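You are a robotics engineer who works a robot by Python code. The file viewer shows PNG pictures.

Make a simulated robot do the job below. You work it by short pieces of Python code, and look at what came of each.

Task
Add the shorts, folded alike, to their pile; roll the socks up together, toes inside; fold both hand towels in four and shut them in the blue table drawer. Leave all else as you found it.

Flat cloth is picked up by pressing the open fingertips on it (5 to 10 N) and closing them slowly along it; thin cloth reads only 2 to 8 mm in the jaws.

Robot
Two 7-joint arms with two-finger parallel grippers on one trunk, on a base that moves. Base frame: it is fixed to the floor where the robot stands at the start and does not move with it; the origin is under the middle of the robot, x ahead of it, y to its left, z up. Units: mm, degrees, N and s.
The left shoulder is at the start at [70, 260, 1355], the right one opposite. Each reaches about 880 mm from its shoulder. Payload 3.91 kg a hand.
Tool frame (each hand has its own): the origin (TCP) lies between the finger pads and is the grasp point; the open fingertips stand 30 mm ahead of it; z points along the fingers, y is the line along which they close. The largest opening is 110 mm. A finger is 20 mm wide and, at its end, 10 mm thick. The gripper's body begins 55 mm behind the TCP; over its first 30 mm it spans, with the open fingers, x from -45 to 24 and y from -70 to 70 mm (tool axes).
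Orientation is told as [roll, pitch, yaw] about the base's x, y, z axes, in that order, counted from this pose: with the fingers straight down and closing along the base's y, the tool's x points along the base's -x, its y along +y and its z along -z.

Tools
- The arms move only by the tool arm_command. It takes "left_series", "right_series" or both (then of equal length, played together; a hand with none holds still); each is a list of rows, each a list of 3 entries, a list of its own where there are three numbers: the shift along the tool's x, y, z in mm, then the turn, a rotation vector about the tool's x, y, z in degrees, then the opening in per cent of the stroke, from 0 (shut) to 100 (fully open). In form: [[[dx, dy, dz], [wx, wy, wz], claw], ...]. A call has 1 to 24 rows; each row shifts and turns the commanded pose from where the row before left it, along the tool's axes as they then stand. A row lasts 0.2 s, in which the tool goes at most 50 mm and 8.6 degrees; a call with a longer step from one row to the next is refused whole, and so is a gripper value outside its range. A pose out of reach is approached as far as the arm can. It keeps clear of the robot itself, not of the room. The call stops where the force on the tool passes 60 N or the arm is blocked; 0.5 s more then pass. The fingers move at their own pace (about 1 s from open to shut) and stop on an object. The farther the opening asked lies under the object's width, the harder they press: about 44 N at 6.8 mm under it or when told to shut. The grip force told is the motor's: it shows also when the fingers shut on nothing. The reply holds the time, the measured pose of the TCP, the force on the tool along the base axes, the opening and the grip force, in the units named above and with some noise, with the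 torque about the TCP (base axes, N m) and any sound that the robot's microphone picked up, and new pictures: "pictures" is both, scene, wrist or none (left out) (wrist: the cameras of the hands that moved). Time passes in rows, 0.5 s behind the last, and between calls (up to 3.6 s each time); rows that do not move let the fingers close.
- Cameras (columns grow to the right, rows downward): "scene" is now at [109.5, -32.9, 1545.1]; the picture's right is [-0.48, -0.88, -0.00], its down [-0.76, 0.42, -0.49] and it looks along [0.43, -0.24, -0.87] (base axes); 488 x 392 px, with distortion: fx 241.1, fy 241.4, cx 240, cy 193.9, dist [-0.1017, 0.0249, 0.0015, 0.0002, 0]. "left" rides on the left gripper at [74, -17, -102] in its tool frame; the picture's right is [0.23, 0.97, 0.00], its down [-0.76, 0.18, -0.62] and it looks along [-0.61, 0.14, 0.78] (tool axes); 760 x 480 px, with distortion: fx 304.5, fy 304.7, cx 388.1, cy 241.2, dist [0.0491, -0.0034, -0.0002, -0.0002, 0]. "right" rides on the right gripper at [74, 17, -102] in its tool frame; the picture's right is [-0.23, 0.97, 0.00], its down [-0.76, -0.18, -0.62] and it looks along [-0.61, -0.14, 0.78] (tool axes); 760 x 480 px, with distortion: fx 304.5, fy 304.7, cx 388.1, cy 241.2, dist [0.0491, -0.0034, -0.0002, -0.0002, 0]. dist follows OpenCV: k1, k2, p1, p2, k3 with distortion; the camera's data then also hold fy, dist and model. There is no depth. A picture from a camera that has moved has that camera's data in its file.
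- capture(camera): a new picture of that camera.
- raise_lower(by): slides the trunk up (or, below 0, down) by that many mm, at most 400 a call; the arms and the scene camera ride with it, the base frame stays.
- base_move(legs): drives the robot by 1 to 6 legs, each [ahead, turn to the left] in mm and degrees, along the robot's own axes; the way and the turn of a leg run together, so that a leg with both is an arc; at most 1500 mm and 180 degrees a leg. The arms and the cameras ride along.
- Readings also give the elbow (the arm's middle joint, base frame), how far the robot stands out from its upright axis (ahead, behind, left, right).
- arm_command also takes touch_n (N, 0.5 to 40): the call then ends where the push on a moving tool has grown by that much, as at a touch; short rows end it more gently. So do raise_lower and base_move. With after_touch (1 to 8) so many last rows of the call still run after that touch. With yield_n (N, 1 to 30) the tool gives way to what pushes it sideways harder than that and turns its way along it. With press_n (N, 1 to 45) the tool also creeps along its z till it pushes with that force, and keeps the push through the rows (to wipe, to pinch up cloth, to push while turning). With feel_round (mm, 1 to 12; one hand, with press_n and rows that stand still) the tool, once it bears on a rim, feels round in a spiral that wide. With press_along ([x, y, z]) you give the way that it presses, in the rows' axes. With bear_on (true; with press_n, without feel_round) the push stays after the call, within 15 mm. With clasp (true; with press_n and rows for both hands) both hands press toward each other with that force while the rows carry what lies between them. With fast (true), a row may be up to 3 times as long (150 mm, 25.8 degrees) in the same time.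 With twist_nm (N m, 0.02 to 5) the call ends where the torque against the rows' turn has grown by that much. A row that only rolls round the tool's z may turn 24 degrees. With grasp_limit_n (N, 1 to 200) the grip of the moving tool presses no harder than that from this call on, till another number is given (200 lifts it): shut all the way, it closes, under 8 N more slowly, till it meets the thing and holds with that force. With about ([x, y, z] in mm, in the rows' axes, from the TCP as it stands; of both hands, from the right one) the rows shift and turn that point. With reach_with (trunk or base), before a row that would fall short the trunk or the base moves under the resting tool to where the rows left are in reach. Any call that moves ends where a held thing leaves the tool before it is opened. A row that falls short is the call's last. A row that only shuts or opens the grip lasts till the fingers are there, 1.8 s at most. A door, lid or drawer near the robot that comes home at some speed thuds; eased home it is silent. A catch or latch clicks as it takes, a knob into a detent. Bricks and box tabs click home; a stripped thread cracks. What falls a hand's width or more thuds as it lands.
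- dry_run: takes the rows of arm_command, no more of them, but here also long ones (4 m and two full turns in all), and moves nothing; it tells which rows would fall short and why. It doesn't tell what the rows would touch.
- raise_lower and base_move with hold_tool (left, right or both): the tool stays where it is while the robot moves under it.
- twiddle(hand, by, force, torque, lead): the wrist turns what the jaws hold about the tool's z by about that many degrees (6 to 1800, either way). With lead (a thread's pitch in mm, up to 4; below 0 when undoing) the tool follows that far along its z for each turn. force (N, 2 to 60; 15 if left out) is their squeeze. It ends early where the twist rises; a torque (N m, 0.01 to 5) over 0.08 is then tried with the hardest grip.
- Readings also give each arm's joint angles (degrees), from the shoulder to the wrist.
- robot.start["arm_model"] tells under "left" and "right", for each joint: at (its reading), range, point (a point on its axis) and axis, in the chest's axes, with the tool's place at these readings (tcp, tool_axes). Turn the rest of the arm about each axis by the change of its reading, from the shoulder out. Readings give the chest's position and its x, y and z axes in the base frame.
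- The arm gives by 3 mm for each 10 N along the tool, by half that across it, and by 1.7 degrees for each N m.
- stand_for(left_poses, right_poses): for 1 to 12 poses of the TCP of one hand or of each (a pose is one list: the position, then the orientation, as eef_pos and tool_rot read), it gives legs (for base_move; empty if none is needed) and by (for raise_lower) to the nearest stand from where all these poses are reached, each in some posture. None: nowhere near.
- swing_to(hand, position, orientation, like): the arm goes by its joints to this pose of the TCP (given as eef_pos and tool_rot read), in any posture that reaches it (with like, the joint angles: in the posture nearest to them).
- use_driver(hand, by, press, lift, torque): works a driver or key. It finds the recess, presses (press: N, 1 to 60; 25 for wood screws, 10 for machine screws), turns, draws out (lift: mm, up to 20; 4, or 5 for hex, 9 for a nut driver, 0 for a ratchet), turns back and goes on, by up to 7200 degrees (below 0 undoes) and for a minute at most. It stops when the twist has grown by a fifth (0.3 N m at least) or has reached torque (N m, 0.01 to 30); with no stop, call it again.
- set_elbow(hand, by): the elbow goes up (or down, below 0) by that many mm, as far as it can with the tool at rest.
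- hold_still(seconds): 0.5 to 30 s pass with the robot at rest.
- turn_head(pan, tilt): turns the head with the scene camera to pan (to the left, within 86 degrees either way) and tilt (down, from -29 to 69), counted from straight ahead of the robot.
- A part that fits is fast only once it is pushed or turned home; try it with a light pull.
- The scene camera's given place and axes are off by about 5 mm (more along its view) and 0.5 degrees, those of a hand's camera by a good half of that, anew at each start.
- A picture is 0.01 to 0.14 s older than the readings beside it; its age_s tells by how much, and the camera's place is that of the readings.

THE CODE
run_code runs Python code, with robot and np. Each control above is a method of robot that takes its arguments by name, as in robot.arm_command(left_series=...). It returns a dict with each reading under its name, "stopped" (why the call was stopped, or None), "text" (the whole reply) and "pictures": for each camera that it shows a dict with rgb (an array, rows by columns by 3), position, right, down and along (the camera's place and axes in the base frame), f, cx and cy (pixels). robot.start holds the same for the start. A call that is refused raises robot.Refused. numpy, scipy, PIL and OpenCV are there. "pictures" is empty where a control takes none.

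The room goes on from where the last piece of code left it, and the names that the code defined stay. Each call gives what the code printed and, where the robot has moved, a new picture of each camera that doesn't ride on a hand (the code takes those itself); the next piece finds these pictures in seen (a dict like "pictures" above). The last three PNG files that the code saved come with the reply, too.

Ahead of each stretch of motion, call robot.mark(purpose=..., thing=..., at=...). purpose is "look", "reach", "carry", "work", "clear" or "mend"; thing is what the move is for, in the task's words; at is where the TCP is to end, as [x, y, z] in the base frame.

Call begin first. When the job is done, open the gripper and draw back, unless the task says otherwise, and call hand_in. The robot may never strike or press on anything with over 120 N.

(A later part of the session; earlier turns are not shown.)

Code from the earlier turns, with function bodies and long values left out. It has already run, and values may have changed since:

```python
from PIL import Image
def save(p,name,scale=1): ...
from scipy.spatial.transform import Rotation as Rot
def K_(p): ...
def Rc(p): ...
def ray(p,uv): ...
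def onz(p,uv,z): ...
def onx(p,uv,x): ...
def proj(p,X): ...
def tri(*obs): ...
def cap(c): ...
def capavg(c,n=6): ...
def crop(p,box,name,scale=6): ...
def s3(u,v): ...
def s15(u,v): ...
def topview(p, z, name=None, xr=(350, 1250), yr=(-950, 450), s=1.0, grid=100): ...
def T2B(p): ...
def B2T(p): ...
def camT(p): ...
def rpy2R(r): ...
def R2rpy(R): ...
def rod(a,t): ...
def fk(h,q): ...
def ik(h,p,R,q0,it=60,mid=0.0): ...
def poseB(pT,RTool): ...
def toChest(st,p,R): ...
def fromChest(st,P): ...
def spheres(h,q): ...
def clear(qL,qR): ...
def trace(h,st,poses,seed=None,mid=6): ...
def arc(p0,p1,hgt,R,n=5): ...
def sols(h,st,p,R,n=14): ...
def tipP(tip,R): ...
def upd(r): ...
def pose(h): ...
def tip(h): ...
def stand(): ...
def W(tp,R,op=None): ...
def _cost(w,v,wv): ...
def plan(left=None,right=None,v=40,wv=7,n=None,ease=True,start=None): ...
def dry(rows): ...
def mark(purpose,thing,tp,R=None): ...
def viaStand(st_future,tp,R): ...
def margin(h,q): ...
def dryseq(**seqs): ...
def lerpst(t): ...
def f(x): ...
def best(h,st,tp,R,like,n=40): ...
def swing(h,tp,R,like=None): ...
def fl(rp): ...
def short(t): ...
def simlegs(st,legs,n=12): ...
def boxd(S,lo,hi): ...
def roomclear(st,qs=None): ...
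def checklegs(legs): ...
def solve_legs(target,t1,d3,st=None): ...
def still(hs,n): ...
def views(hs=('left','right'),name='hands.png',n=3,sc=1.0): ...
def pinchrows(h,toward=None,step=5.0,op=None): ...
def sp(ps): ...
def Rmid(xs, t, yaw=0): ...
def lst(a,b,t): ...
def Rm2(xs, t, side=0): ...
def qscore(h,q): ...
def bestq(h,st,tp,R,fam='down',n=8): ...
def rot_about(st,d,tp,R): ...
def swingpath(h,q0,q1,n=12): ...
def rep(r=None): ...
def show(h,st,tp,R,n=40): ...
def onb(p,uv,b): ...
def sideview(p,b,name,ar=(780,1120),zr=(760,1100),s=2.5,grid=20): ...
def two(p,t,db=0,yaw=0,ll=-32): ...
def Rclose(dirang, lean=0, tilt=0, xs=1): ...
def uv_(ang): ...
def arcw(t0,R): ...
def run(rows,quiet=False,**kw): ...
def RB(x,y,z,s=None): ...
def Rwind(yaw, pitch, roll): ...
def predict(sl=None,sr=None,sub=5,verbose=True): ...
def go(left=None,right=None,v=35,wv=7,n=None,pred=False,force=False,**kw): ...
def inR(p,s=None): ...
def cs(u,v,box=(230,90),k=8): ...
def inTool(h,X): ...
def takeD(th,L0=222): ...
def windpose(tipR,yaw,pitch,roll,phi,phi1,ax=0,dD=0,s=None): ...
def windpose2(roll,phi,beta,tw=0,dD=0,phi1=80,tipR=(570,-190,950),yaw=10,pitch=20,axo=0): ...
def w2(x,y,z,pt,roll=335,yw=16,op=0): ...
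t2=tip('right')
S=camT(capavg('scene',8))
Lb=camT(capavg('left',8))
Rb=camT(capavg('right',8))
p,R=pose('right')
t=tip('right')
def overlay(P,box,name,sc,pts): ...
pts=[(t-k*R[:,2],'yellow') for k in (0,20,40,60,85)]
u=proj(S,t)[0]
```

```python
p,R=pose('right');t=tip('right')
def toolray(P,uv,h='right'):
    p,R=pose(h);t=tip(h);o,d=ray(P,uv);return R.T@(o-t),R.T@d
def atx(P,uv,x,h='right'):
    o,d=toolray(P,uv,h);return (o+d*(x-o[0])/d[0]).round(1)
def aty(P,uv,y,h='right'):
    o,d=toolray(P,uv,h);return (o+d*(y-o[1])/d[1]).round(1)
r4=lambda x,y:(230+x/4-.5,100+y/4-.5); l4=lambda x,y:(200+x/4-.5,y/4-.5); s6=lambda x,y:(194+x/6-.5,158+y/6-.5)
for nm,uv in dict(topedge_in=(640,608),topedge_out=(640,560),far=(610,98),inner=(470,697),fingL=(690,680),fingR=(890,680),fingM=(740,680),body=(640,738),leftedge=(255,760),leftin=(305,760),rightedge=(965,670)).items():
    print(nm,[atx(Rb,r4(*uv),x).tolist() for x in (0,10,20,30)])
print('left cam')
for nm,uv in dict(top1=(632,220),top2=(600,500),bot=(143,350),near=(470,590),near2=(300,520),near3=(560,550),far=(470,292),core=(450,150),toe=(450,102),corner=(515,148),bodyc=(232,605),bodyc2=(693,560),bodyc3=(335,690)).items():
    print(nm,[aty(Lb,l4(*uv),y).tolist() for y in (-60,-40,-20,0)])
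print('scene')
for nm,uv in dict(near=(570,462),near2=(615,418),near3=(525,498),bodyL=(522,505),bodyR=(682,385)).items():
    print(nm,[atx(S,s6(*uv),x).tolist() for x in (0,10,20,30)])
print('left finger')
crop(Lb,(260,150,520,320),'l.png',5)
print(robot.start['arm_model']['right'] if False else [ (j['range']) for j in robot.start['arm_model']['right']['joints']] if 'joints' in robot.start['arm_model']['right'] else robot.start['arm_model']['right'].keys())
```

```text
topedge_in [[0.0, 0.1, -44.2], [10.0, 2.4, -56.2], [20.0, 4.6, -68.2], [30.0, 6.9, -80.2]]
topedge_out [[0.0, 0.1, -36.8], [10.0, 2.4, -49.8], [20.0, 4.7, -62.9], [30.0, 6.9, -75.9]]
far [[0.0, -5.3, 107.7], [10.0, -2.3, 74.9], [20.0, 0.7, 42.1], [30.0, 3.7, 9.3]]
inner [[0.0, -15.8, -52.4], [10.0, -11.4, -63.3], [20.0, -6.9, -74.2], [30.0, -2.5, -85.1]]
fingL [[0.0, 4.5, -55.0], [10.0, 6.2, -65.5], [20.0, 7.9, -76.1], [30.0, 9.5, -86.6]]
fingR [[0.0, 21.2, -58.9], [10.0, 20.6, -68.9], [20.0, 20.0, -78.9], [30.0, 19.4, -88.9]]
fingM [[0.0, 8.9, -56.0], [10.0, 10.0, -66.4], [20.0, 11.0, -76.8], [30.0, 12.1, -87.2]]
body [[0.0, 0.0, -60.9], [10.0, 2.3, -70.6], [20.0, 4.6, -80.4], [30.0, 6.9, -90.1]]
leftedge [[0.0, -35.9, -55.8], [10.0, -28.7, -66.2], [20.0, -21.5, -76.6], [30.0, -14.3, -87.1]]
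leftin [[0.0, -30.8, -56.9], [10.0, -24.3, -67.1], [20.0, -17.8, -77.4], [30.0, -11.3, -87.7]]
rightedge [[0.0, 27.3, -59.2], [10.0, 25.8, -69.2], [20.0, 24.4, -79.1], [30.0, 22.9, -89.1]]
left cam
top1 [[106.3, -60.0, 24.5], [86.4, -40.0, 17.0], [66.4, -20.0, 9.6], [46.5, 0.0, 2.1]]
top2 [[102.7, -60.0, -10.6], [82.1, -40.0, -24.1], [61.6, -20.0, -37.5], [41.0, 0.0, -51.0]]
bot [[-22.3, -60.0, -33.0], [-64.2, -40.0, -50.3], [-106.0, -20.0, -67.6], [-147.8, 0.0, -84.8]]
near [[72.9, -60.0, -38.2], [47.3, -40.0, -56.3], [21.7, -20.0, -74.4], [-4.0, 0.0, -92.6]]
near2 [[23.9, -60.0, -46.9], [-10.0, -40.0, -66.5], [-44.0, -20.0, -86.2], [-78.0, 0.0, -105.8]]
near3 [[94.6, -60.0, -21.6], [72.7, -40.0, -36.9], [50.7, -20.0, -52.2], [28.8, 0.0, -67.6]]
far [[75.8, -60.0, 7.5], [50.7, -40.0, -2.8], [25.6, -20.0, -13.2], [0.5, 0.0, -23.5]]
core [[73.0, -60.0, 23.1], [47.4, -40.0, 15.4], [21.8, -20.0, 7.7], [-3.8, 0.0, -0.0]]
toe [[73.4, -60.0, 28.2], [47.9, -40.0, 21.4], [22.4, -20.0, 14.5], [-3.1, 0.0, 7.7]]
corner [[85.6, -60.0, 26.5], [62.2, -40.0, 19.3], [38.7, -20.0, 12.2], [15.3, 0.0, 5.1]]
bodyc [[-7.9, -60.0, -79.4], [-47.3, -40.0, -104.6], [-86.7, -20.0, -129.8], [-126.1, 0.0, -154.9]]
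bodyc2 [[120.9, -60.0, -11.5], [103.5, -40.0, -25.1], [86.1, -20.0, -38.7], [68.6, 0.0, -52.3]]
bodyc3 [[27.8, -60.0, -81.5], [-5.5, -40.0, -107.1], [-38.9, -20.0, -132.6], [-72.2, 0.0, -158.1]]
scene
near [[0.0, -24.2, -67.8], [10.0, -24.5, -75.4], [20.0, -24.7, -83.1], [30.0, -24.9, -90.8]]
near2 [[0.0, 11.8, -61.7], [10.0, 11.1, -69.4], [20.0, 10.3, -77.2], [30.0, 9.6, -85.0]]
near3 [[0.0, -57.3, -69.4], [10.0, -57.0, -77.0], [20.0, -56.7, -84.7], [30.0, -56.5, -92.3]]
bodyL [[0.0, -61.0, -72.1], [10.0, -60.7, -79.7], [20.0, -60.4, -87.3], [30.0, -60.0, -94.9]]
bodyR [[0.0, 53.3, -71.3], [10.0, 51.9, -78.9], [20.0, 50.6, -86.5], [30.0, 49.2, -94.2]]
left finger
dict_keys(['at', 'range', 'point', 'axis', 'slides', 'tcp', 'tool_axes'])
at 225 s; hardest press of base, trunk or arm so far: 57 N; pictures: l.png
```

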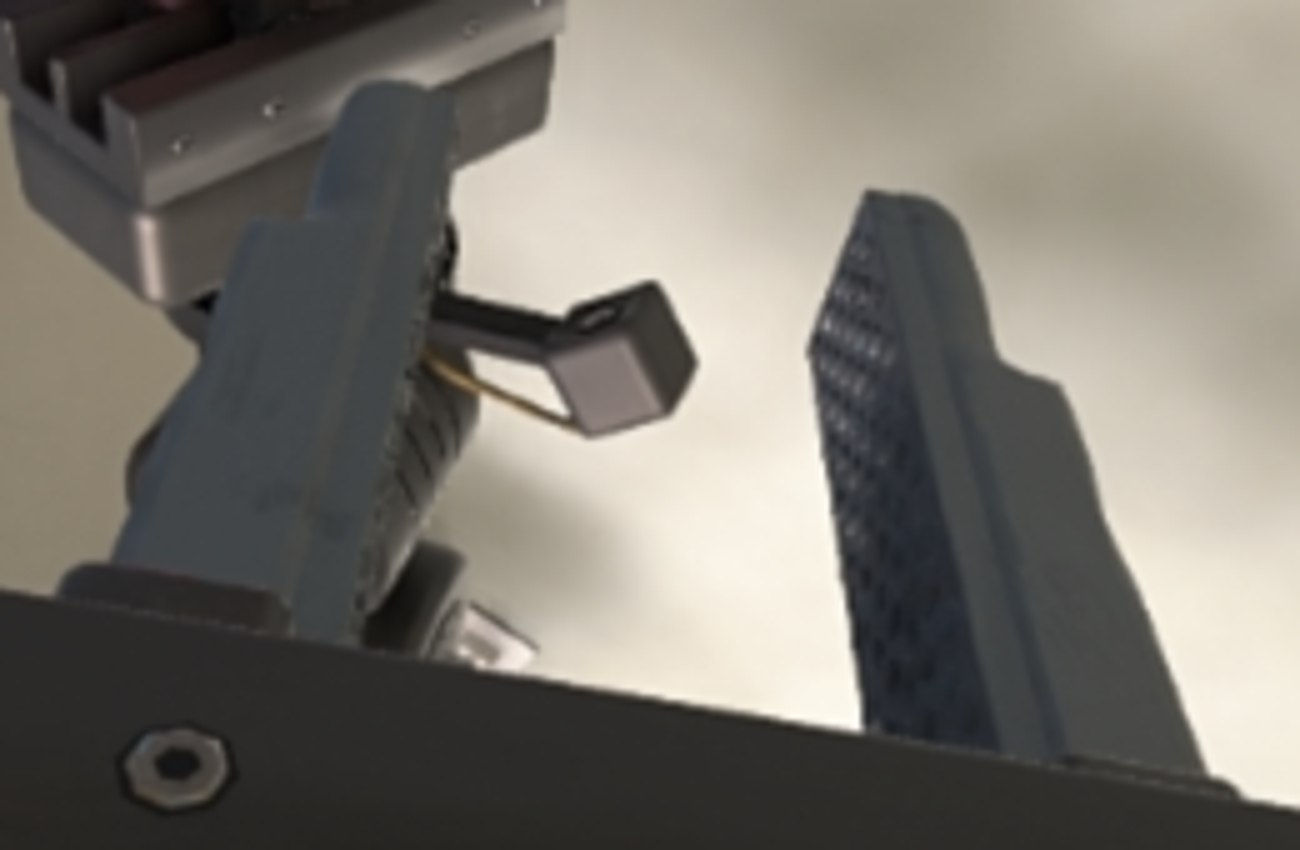

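```python
print(robot.start['arm_model']['right']['range'],robot.start['arm_model']['left']['range'])
RR=pose('right')[1].copy();tR=np.array([680,-512,809.])
def strip(x,y,zface,alpha,xs,op=92,tR=tR,RR=RR):
    d=-np.cos(np.radians(alpha))*RR[:,0]+np.sin(np.radians(alpha))*RR[:,1]
    xl=xs*(np.sin(np.radians(alpha))*RR[:,0]+np.cos(np.radians(alpha))*RR[:,1])
    RL=np.stack([xl,np.cross(d,xl),d],1)
    return W(tR+RR@np.array([x,y,zface+op/2]),RL,op)
st=stand()
for al in (0,15,30):
  for xs in (1,-1):
    L=[strip(60,-10-45*np.tan(np.radians(al)),-72,al,xs),strip(13+al*.1,-10-al*.4,-72,al,xs)]
    Rr=[W(tR,RR,13),W(tR,RR,13)]
    print('==',al,xs,L[1][0].round())
    predict([(st,w[0],w[1]) for w in L],[(st,w[0],w[1]) for w in Rr])
    rows=plan(left=L,right=Rr);print(len(rows['left']),short(dry(rows)))
```

```text
[[-66.0, 170.0], [-23.0, 147.0], [-147.0, 147.0], [2.0, 144.0], [-84.0, 84.0], [-115.0, 115.0], [-172.0, 172.0]] [[-66.0, 170.0], [-23.0, 147.0], [-147.0, 147.0], [2.0, 144.0], [-84.0, 84.0], [-115.0, 115.0], [-172.0, 172.0]]
== 0 1 [ 661. -496.  827.]
1 e 0 {'towel': 49, 'arms': 46, 'table': 12} ([64, -21, -139, 24, -22, 44, -77], [656, -194, 1247]) ([-5, 2, -3, 73, -15, -1, 153], [220, -403, 1041])
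2 e 20 {'arms': 12, 'table': 12} ([60, -21, -145, 26, -11, 38, -69], [647, -187, 1227]) ([-5, 2, -3, 73, -15, -1, 153], [220, -403, 1041])
16 left : row 15, 16 (row 15: the arm would meet the robot's body; short by 24.0 mm and 2.0 degrees; the last pose is in reach with the trunk moved by -150.0 mm; )
== 0 -1 [ 661. -496.  827.]
1 e 13 {'towel': 76, 'arms': 53, 'table': 12} ([43, -21, -1, 21, -41, -65, -12], [631, -161, 1183]) ([-5, 2, -3, 73, -15, -1, 153], [220, -403, 1041])
2 e 47 {'arms': 41, 'table': 12} ([37, -21, -2, 27, -34, -65, -17], [605, -150, 1155]) ([-5, 2, -3, 73, -15, -1, 153], [220, -403, 1041])
18 left : row 16, 17, 18 (row 16: the arm would meet the robot's body; short by 11.0 mm and 6.0 degrees; the last pose is in reach with the trunk moved by -150.0 mm; )
== 15 1 [ 661. -489.  826.]
1 e 0 {'towel': 66, 'arms': 49, 'table': 12} ([57, -5, -103, 42, -32, 20, -106], [706, -114, 1212]) ([-5, 2, -3, 73, -15, -1, 153], [220, -403, 1041])
2 e 0 {'arms': 7, 'table': 12} ([52, -18, -114, 16, -27, 34, -104], [632, -172, 1195]) ([-5, 2, -3, 73, -15, -1, 153], [220, -403, 1041])
15 every row is in reach
== 15 -1 [ 661. -489.  826.]
1 e 0 {'towel': 70, 'arms': 49, 'table': 12} ([46, -11, -44, 22, -59, -14, 24], [664, -132, 1184]) ([-5, 2, -3, 73, -15, -1, 153], [220, -403, 1041])
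2 e 1 {'towel': 76, 'arms': 7, 'table': 12} ([52, -20, -113, 12, -28, 35, 74], [624, -177, 1195]) ([-5, 2, -3, 73, -15, -1, 153], [220, -403, 1041])
17 every row is in reach
== 30 1 [ 662. -483.  825.]
1 e 0 {'arms': 55, 'table': 12} ([48, 5, -94, 51, -21, 17, -113], [705, -46, 1165]) ([-5, 2, -3, 73, -15, -1, 153], [220, -403, 1041])
2 e 0 {'arms': 13, 'table': 12} ([46, -6, -97, 33, -18, 25, -115], [661, -101, 1157]) ([-5, 2, -3, 73, -15, -1, 153], [220, -403, 1041])
15 every row is in reach
== 30 -1 [ 662. -483.  825.]
1 e 0 {'arms': 55, 'table': 12} ([35, -3, -40, 39, -54, -6, 23], [645, -62, 1124]) ([-5, 2, -3, 73, -15, -1, 153], [220, -403, 1041])
2 e 0 {'arms': 13, 'table': 12} ([44, -13, -68, 13, -40, 22, 32], [635, -141, 1167]) ([-5, 2, -3, 73, -15, -1, 153], [220, -403, 1041])
17 every row is in reach
at 225 s; hardest press of base, trunk or arm so far: 57 N; pictures: scene
```

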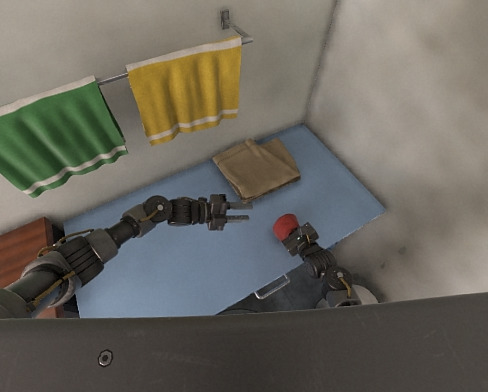

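```python
tR=np.array([652,-514,809.]);AL=28
def strip(x,y,zface,tR,op=92,alpha=AL,rotp=0):
    d=-np.cos(np.radians(alpha))*RR[:,0]+np.sin(np.radians(alpha))*RR[:,1]
    xl=(np.sin(np.radians(alpha))*RR[:,0]+np.cos(np.radians(alpha))*RR[:,1])
    RL=np.stack([xl,np.cross(d,xl),d],1)
    zz=RR[:,2].copy()
    if rotp:
        ax=np.cross(zz,[0,0,1.]);ax/=np.linalg.norm(ax);Q=Rot.from_rotvec(ax*np.radians(rotp)).as_matrix();RL=Q@RL;zz=Q@zz
    return W(tR+RR@np.array([x,y,zface])+zz*op/2,RL,op)
tE=tR-RR[:,2]*82+np.array([0,0,-22.])
L=[strip(75,-48,-73,tR),strip(44,-32,-73,tR),strip(15,-16,-73,tR),strip(13,-11,9,tE,rotp=16)]
Rr=[W(tR,RR,9)]*3+[W(tE,RR,13)]
print([w[0].round() for w in L],tE)
predict([(st,w[0],w[1]) for w in L],[(st,w[0],w[1]) for w in Rr])
rows=plan(left=L,right=Rr);txt=dry(rows);print(len(rows['left']),short(txt))
if 'every' in txt:
    mark('mend','sock roll',L[1][0],L[1][1])
    go(left=L[:2],right=[W(tR+[-2,0,3],RR,9),W(tR,RR,9)],v=25)
    Lb,Rb=views(['left','right'],'hands.png',3)
```

```text
[array([ 655., -441.,  866.]), array([ 644., -466.,  846.]), array([ 633., -491.,  827.]), array([ 635., -497.,  817.])] [ 577.11966082 -505.58128777  819.34285221]
1 e 0 {'arms': 74, 'table': 12} ([47, 8, -92, 62, -23, 10, -112], [713, -22, 1163]) ([-9, 3, -3, 77, -16, -1, 154], [194, -402, 1042])
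2 e 0 {'arms': 40, 'table': 12} ([46, 2, -94, 52, -22, 13, -114], [690, -58, 1157]) ([-9, 3, -3, 77, -16, -1, 154], [194, -402, 1042])
3 e 0 {'arms': 8, 'table': 12} ([45, -5, -95, 39, -20, 18, -115], [660, -98, 1154]) ([-9, 3, -3, 77, -16, -1, 154], [194, -402, 1042])
4 e 0 {'arms': 6, 'table': 14} ([44, -4, -99, 48, -11, 3, -123], [659, -85, 1145]) ([-20, 6, -1, 87, -17, 0, 156], [123, -387, 1055])
18 every row is in reach
left tip [ 643.7 -465.6  845.4] rpy [ 34.4  45.1 109.4] F [ 0.3 -0.4  0.9] op 92.0 gf 0.1 q [  46    2  -93   51  -22   14 -114] elb [ 687.  -59. 1157.]
right tip [ 652.1 -513.1  809.2] rpy [  41.9   58.  -139.7] F [-0.6  4.   0.1] op 8.4 gf 0.1 q [ -9   3  -3  76 -16  -1 154] elb [ 194. -401. 1042.]
stand [ 276.3 -131.4  -25.3 1420.1] t 228.9
at 231 s; hardest press of base, trunk or arm so far: 57 N; pictures: scene, hands.png
```

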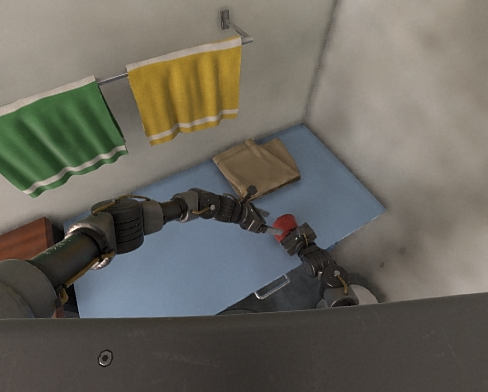

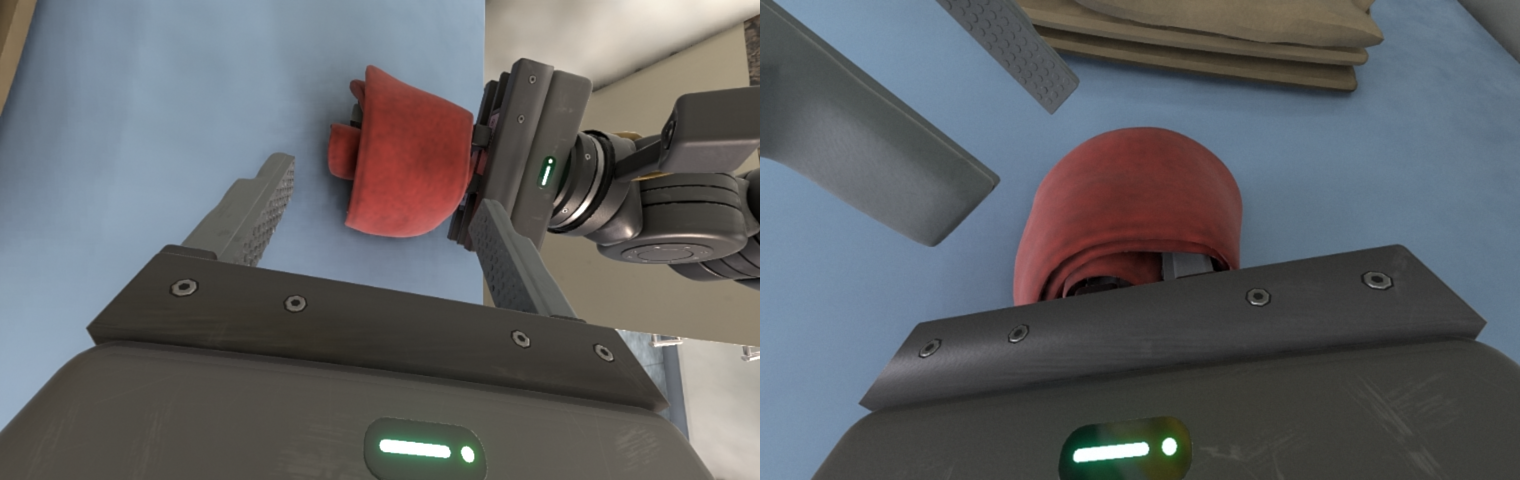

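```python
Lb=camT(capavg('left',6));Rb=camT(capavg('right',6))
pL,RL=pose('left');tL=tip('left');t=tip('right');R=pose('right')[1]
sg=np.sign(RL[:,1]@-R[:,2])
def fing(tL,col): return [(tL+RL[:,1]*sg*(46+k)+RL[:,0]*j,col) for k in(0,10) for j in(-10,10)]
tI=strip(16,-17,-73,tR)[0]
pts=fing(tL,'yellow')+fing(tI,'cyan')+[(t+R@np.array([24,y,-85]),'lime') for y in(-50,-25,0,25,50)]
overlay(Lb,(400,50,580,260),'l.png',5,pts);overlay(Rb,(130,130,500,330),'r.png',4,pts)
print([(R.T@(X-t)).round(1) for X,c in fing(tL,'')])
```

```text
[array([ 39.2, -40.7, -72.7]), array([ 48.5, -23.1, -72.7]), array([ 39.3, -40.7, -82.7]), array([ 48.6, -23.1, -82.7])]
at 232 s; hardest press of base, trunk or arm so far: 57 N; pictures: l.png, r.png
```

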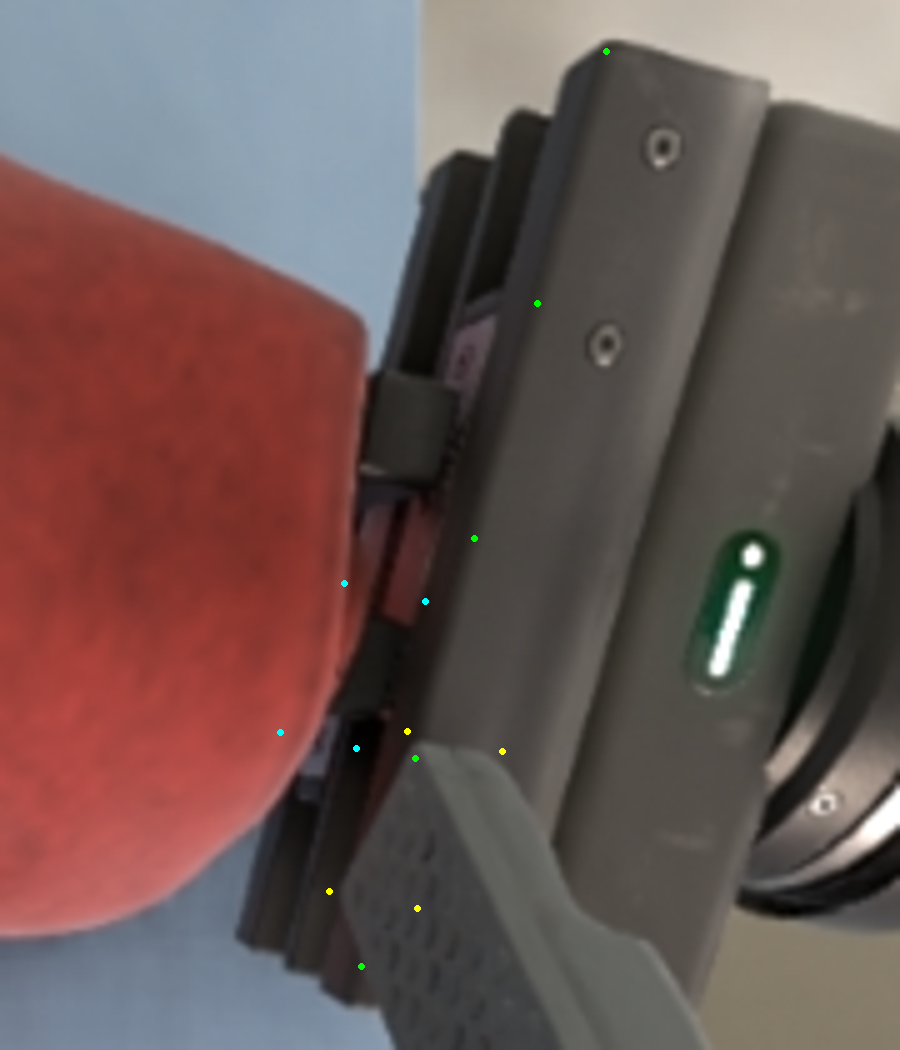

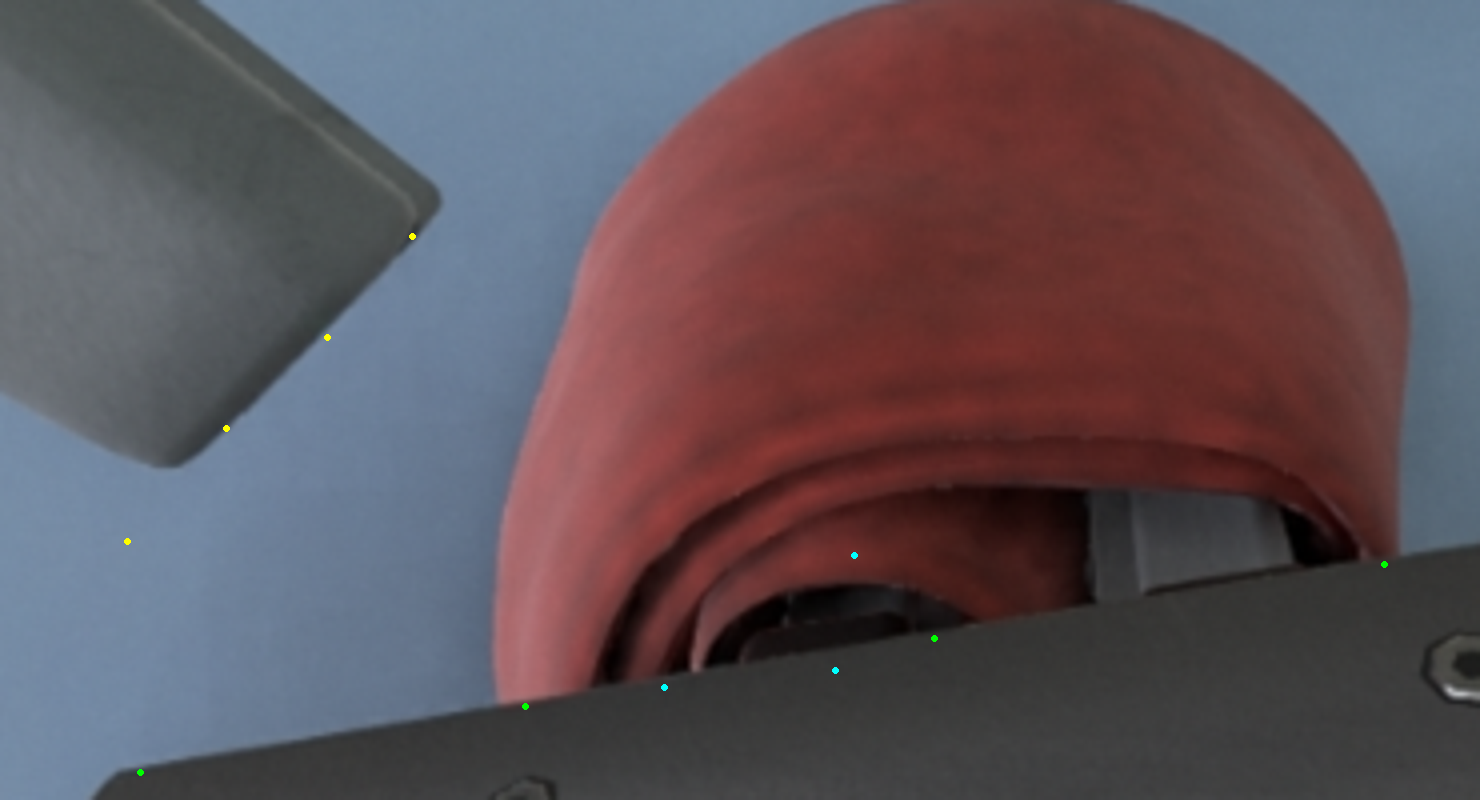

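```python
tR=tip('right');RR=pose('right')[1].copy()
w=strip(17,-18,-74.5,tR)
mark('mend','sock roll',w[0],w[1])
r=go(left=[strip(32,-26,-74.5,tR),w],v=8,touch_n=4)
print(r['stopped'])
Lb=camT(capavg('left',3));Rb=camT(capavg('right',3))
crop(Lb,(300,50,600,300),'l.png',4);crop(Rb,(180,100,520,330),'r.png',3)
print(RR.T@(tip('left')-tip('right')))
```

```text
left tip [ 631.7 -488.2  828. ] rpy [ 34.   45.4 109.1] F [ 0.4 -0.4  0.6] op 92.0 gf 0.0 q [  45   -5  -95   40  -21   18 -115] elb [ 660.  -94. 1154.]
right tip [ 651.7 -513.7  808.9] rpy [  41.9   58.1 -139.8] F [-0.8  3.8  0. ] op 8.4 gf 0.0 q [ -9   3  -3  76 -16  -1 154] elb [ 194. -401. 1042.]
stand [ 276.3 -131.4  -25.3 1420.1] t 233.8
None
[ 16.91600263 -18.07940903 -28.36791494]
at 234 s; hardest press of base, trunk or arm so far: 57 N; pictures: scene, l.png, r.png
```

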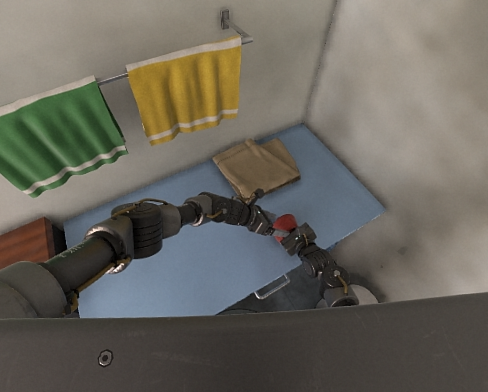

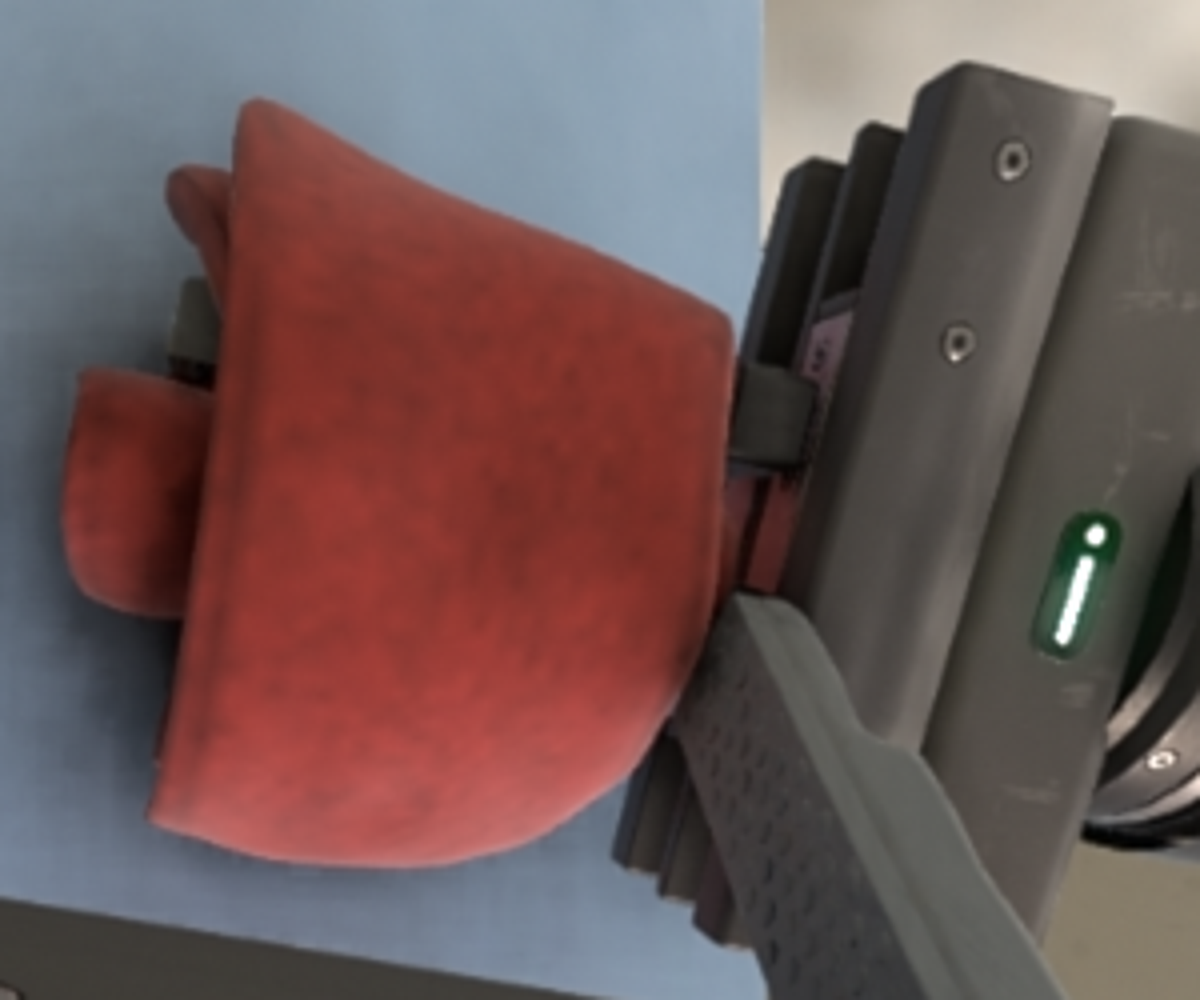

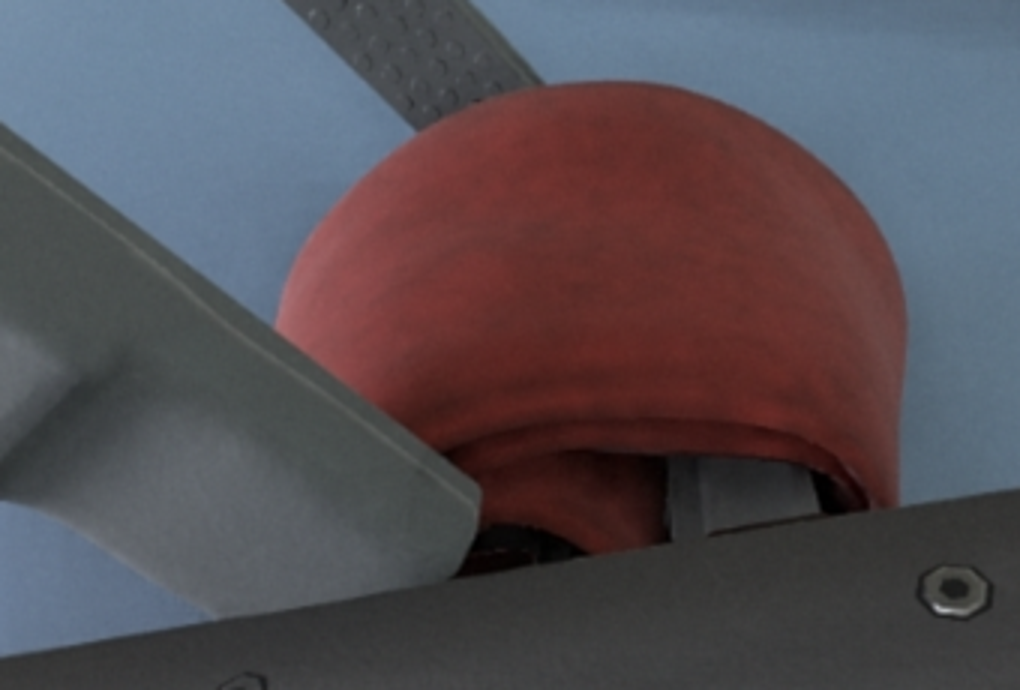

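```python
t0=tR.copy()
def tRs(d): return t0-RR[:,2]*d+np.array([0,0,-22.*d/82])
def both(d,x,y,op=13): return strip(x,y,-74.5+d,tRs(d),rotp=16*d/82),W(tRs(d),RR,op)
A=[both(8,17,-19),both(20,16,-16),both(40,15.5,-14)]
mark('mend','sock roll',A[-1][1][0],RR)
r=go(left=[a[0] for a in A],right=[a[1] for a in A],v=6)
Lb=camT(capavg('left',3));Rb=camT(capavg('right',3))
crop(Lb,(280,30,620,300),'l.png',3);crop(Rb,(180,70,540,330),'r.png',3)
print(RR.T@(tip('left')-tip('right')))
```

```text
left tip [ 632.9 -490.   825. ] rpy [ 24.5  47.9 102.2] F [-1.8  4.8  4.7] op 92.4 gf 2.6 q [  45   -3  -96   45  -17   10 -118] elb [ 663.  -85. 1151.]
right tip [ 616.2 -511.1  813.4] rpy [  42.1   57.8 -139.8] F [ 1.7 -1.  -4.4] op 12.9 gf 0.0 q [-14   4  -1  82 -16  -1 154] elb [ 160. -393. 1046.]
stand [ 276.3 -131.4  -25.3 1420.1] t 235.9
[ 23.7772765  -14.76993036   8.56351113]
at 236 s; hardest press of base, trunk or arm so far: 57 N; pictures: scene, l.png, r.png
```

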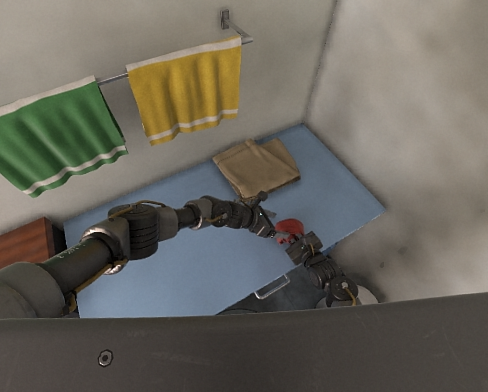

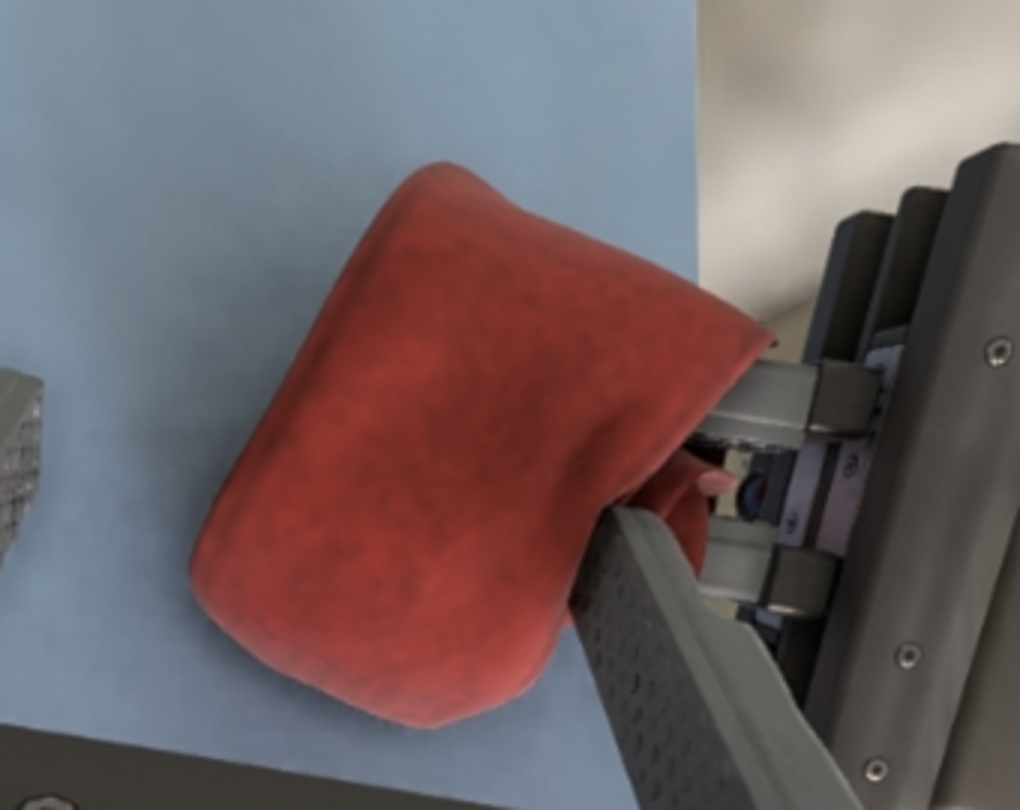

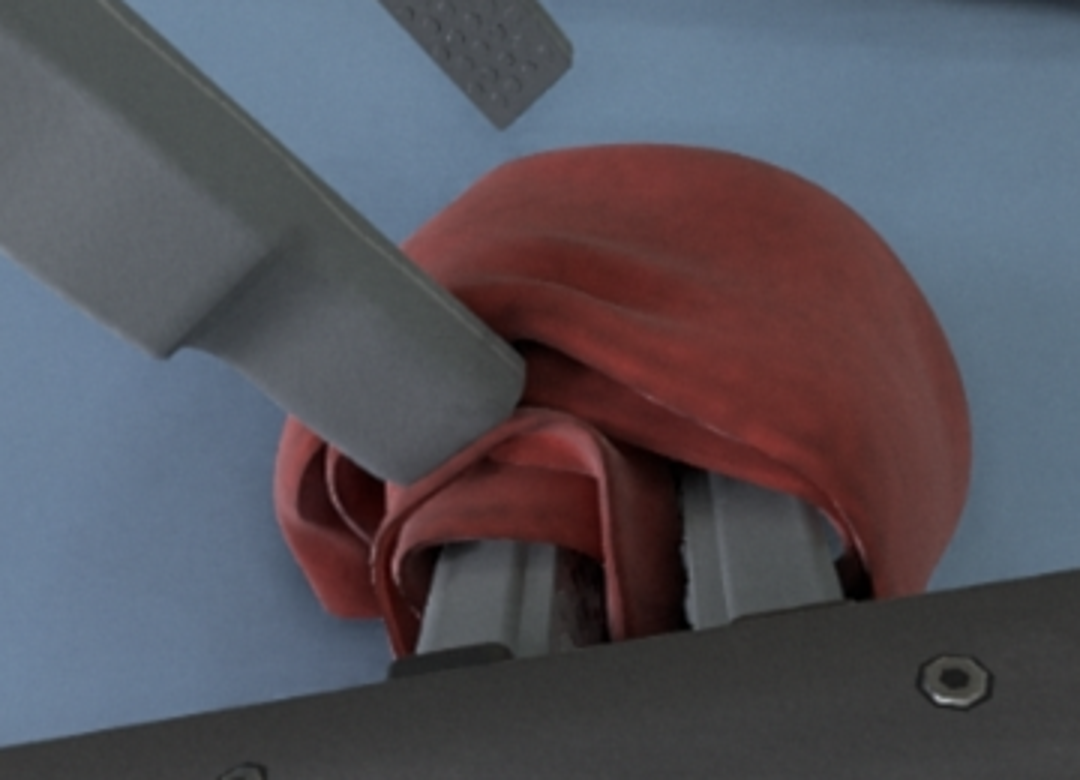

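```python
tR=tip('right');RR=pose('right')[1].copy()
r3=lambda x,y:(180+x/3-.5,70+y/3-.5); l3=lambda x,y:(280+x/3-.5,30+y/3-.5)
for nm,uv in dict(pad=(692,600),back=(838,575),back2=(800,500),padL=(555,600),backL=(420,645),backL2=(442,550),blk=(392,665),in1=(600,450),in2=(375,570),in3=(395,650)).items():
    print(nm,[atx(Rb,r3(*uv),x).tolist() for x in (-10,0,10,20)])
X,e=tri((Rb,r3(600,450)),(Lb,l3(715,480)));print(RR.T@(X-tR),e)
L=[strip(30,-24,-37,tR,op=94,rotp=8),strip(36,-42,-55,tR,op=102,rotp=5),strip(24,-54,-66,tR,op=106,rotp=3)]
mark('mend','sock roll',L[-1][0],L[-1][1])
r=go(left=L,v=14)
Lb=camT(capavg('left',3));Rb=camT(capavg('right',3))
crop(Lb,(280,30,620,300),'l.png',3);crop(Rb,(180,70,540,330),'r.png',3)
```

```text
pad [[-10.0, 6.4, -45.5], [0.0, 7.7, -56.0], [10.0, 9.0, -66.4], [20.0, 10.3, -76.9]]
back [[-10.0, 25.4, -45.4], [0.0, 24.4, -55.9], [10.0, 23.4, -66.3], [20.0, 22.4, -76.8]]
back2 [[-10.0, 23.0, -29.0], [0.0, 22.3, -41.4], [10.0, 21.6, -53.8], [20.0, 20.9, -66.3]]
padL [[-10.0, -12.5, -41.0], [0.0, -9.0, -52.0], [10.0, -5.4, -63.0], [20.0, -1.8, -74.0]]
backL [[-10.0, -31.4, -45.4], [0.0, -25.5, -55.8], [10.0, -19.7, -66.3], [20.0, -13.9, -76.8]]
backL2 [[-10.0, -31.6, -25.4], [0.0, -25.7, -38.3], [10.0, -19.9, -51.2], [20.0, -14.0, -64.0]]
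blk [[-10.0, -34.8, -48.3], [0.0, -28.6, -58.4], [10.0, -22.3, -68.5], [20.0, -16.1, -78.6]]
in1 [[-10.0, -6.9, -6.4], [0.0, -4.0, -21.6], [10.0, -1.2, -36.7], [20.0, 1.7, -51.9]]
in2 [[-10.0, -42.1, -27.3], [0.0, -35.0, -40.0], [10.0, -27.8, -52.6], [20.0, -20.7, -65.2]]
in3 [[-10.0, -35.0, -45.5], [0.0, -28.7, -56.0], [10.0, -22.4, -66.4], [20.0, -16.2, -76.8]]
[ 21.85435171  -0.23997158 -55.02072624] [2.5, 2.5]
left tip [ 613.4 -453.   821.2] rpy [ 29.   47.  106.1] F [ 0.1 -0.1  0.7] op 106.0 gf 0.1 q [  42    4  -96   56  -16    7 -117] elb [ 674.  -41. 1137.]
right tip [ 615.9 -509.1  814.6] rpy [  41.9   58.1 -139.8] F [-0.9  4.   0.1] op 13.3 gf 0.0 q [-14   4  -1  82 -17  -1 154] elb [ 159. -392. 1046.]
stand [ 276.3 -131.4  -25.3 1420.1] t 237.9
at 238 s; hardest press of base, trunk or arm so far: 57 N; pictures: scene, l.png, r.png
```

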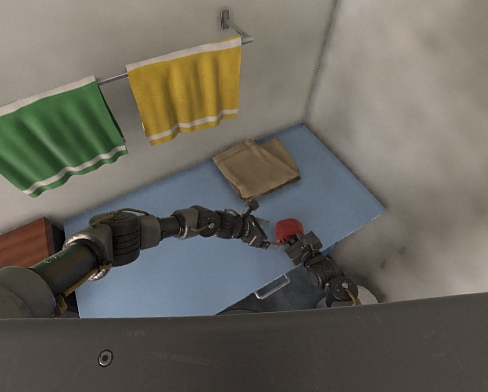

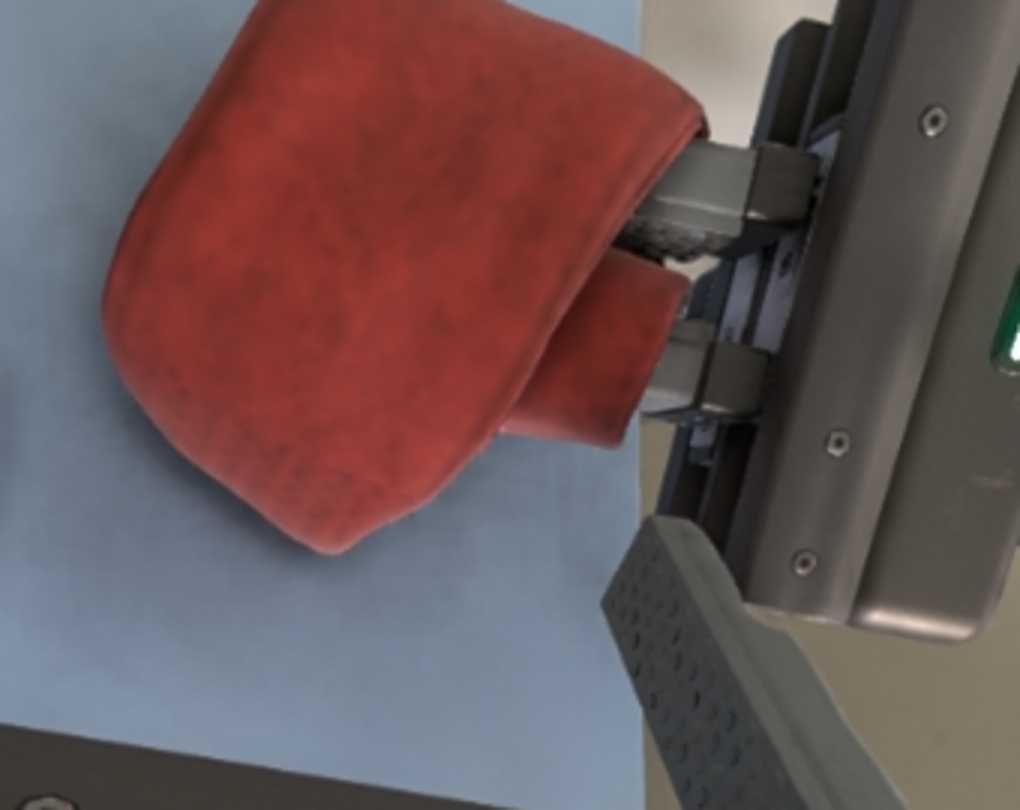

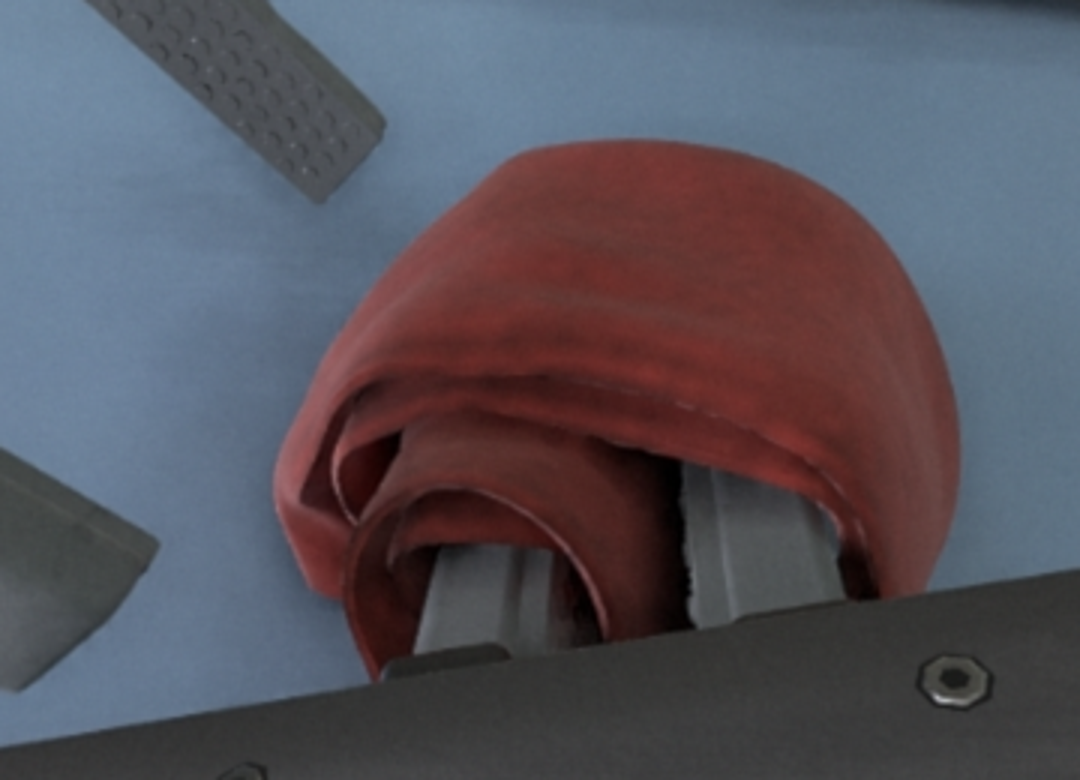

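```python
tR=tip('right');RR=pose('right')[1].copy()
for a_,b_ in (((345,570),(620,445)),((590,590),(688,282))):
    X,e=tri((Rb,r3(*a_)),(Lb,l3(*b_)));print((RR.T@(X-tR)).round(1),e)
def scr(u,s,zf,tR,op=108,phi=0,rotp=0,alpha=AL):
    ca,sa=np.cos(np.radians(alpha)),np.sin(np.radians(alpha))
    d=-ca*RR[:,0]+sa*RR[:,1];xl=sa*RR[:,0]+ca*RR[:,1];zz=RR[:,2].copy()
    P=tR+xl*u+d*s+zz*zf
    RL=np.stack([xl,np.cross(d,xl),d],1)
    ax=np.cross(zz,xl);Q=Rot.from_rotvec(ax*np.radians(phi)).as_matrix()
    a2=np.cross(zz,[0,0,1.]);a2/=np.linalg.norm(a2);Q=Rot.from_rotvec(a2*np.radians(rotp)).as_matrix()@Q
    RL=Q@RL;zz=Q@zz
    w=W(P+zz*op/2,RL,op)
    scr.low=[round(min((P+zz*k+RL[:,0]*j)[2] for j in(-10,10) for k in ks),1) for ks in((0,-8),(op,op+8))]
    scr.far=(RR.T@(P+zz*op-tR)).round()
    scr.near=[(RR.T@(P+zz*k+RL[:,0]*j-RL[:,2]*m-tR)).round().tolist() for (k,m) in((0,0),(-10,0),(-15,22),(-16,50)) for j in(-10,10)]
    return w
for phi,rp,s in((20,6,12),(20,0,12),(25,0,12),(15,8,10),(25,3,14)):
    w=scr(-36,s,-64,tR,phi=phi,rotp=rp);print(phi,rp,s,scr.low,scr.far,scr.near)
print(Lb['rgb'].shape);save(Lb,'l.png',1.5)
```

```text
[ 15.5 -30.5 -59.3] [2.9, 2.9]
[ 12.8  -2.6 -66. ] [1.9, 1.9]
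20 6 12 [np.float64(799.3), np.float64(796.4)] [-1. 10. 34.] [[-32.0, -34.0, -60.0], [-23.0, -18.0, -68.0], [-34.0, -38.0, -69.0], [-26.0, -21.0, -77.0], [-16.0, -50.0, -75.0], [-8.0, -33.0, -83.0], [8.0, -63.0, -78.0], [17.0, -47.0, -86.0]]
20 0 12 [np.float64(799.2), np.float64(784.5)] [-10.   6.  37.] [[-32.0, -34.0, -61.0], [-23.0, -18.0, -67.0], [-34.0, -37.0, -70.0], [-25.0, -21.0, -77.0], [-15.0, -49.0, -75.0], [-6.0, -33.0, -82.0], [10.0, -63.0, -76.0], [18.0, -46.0, -82.0]]
25 0 12 [np.float64(799.1), np.float64(792.6)] [-6. 14. 34.] [[-32.0, -34.0, -60.0], [-23.0, -18.0, -68.0], [-34.0, -38.0, -69.0], [-25.0, -22.0, -77.0], [-15.0, -50.0, -73.0], [-7.0, -34.0, -82.0], [9.0, -64.0, -74.0], [18.0, -48.0, -83.0]]
15 8 10 [np.float64(800.5), np.float64(793.6)] [ 1.  3. 36.] [[-30.0, -35.0, -60.0], [-22.0, -19.0, -68.0], [-32.0, -38.0, -70.0], [-24.0, -22.0, -77.0], [-14.0, -50.0, -76.0], [-6.0, -33.0, -83.0], [10.0, -64.0, -80.0], [18.0, -47.0, -87.0]]
25 3 14 [np.float64(798.0), np.float64(797.3)] [-3. 17. 32.] [[-33.0, -33.0, -59.0], [-25.0, -17.0, -69.0], [-36.0, -37.0, -68.0], [-28.0, -21.0, -77.0], [-18.0, -49.0, -73.0], [-9.0, -34.0, -83.0], [7.0, -63.0, -75.0], [15.0, -47.0, -84.0]]
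(480, 760, 3)
at 238 s; hardest press of base, trunk or arm so far: 57 N; pictures: l.png
```

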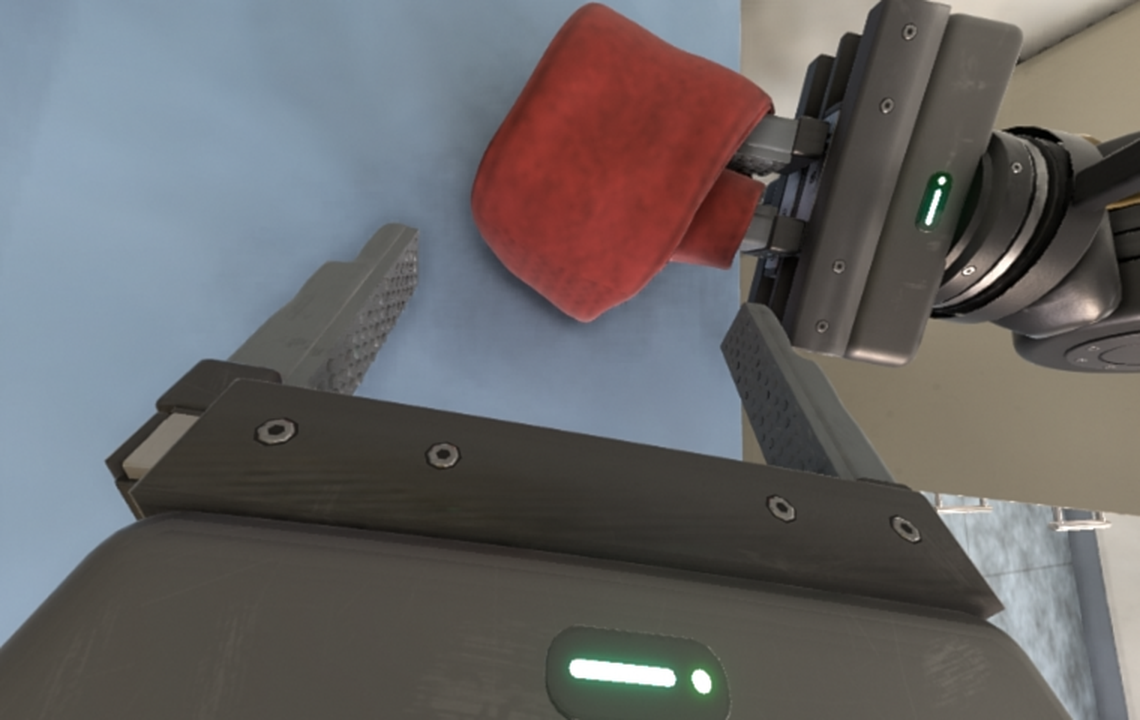

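```python
L=[scr(-37,-28,-63.5,tR,phi=14,rotp=2),scr(-36.5,-12,-63.5,tR,phi=22,rotp=2),scr(-36,11,-63.5,tR,phi=22,rotp=2)]
print(scr.low,scr.far,scr.near)
mark('mend','sock roll',L[-1][0],L[-1][1])
r=go(left=L,v=12,touch_n=4,pred=True)
print(r['stopped'] if r else None)
Lb=camT(capavg('left',3));Rb=camT(capavg('right',3))
crop(Lb,(280,30,620,300),'l.png',3);crop(Rb,(180,70,540,330),'r.png',3)
```

```text
[np.float64(799.6), np.float64(792.0)] [-4. 10. 35.] [[-31.0, -35.0, -60.0], [-22.0, -18.0, -67.0], [-33.0, -38.0, -69.0], [-24.0, -22.0, -77.0], [-15.0, -50.0, -74.0], [-6.0, -34.0, -82.0], [10.0, -64.0, -75.0], [18.0, -47.0, -83.0]]
1 e 0 {'arms': 19, 'table': 18} ([44, -1, -100, 51, -14, 11, -126], [671, -68, 1146])
2 e 0 {'arms': 1, 'table': 18} ([45, -4, -104, 46, -12, 13, -131], [660, -90, 1149])
3 e 0 {'arms': -12, 'table': 18} ([43, -10, -105, 34, -12, 18, -132], [630, -119, 1147])
left tip [ 596.  -505.7  804.3] rpy [ 6.9 53.4 75.1] F [ 0.4 -0.3  1. ] op 106.0 gf 0.1 q [  43  -11 -105   33  -12   20 -131] elb [ 626. -122. 1149.]
right tip [ 615.8 -509.3  814.4] rpy [  41.9   58.1 -139.8] F [-0.6  3.7 -0.2] op 13.6 gf 0.2 q [-14   4  -1  82 -17  -1 154] elb [ 159. -393. 1046.]
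stand [ 276.3 -131.4  -25.3 1420.1] t 240.8
None
at 242 s; hardest press of base, trunk or arm so far: 57 N; pictures: scene, l.png, r.png
```

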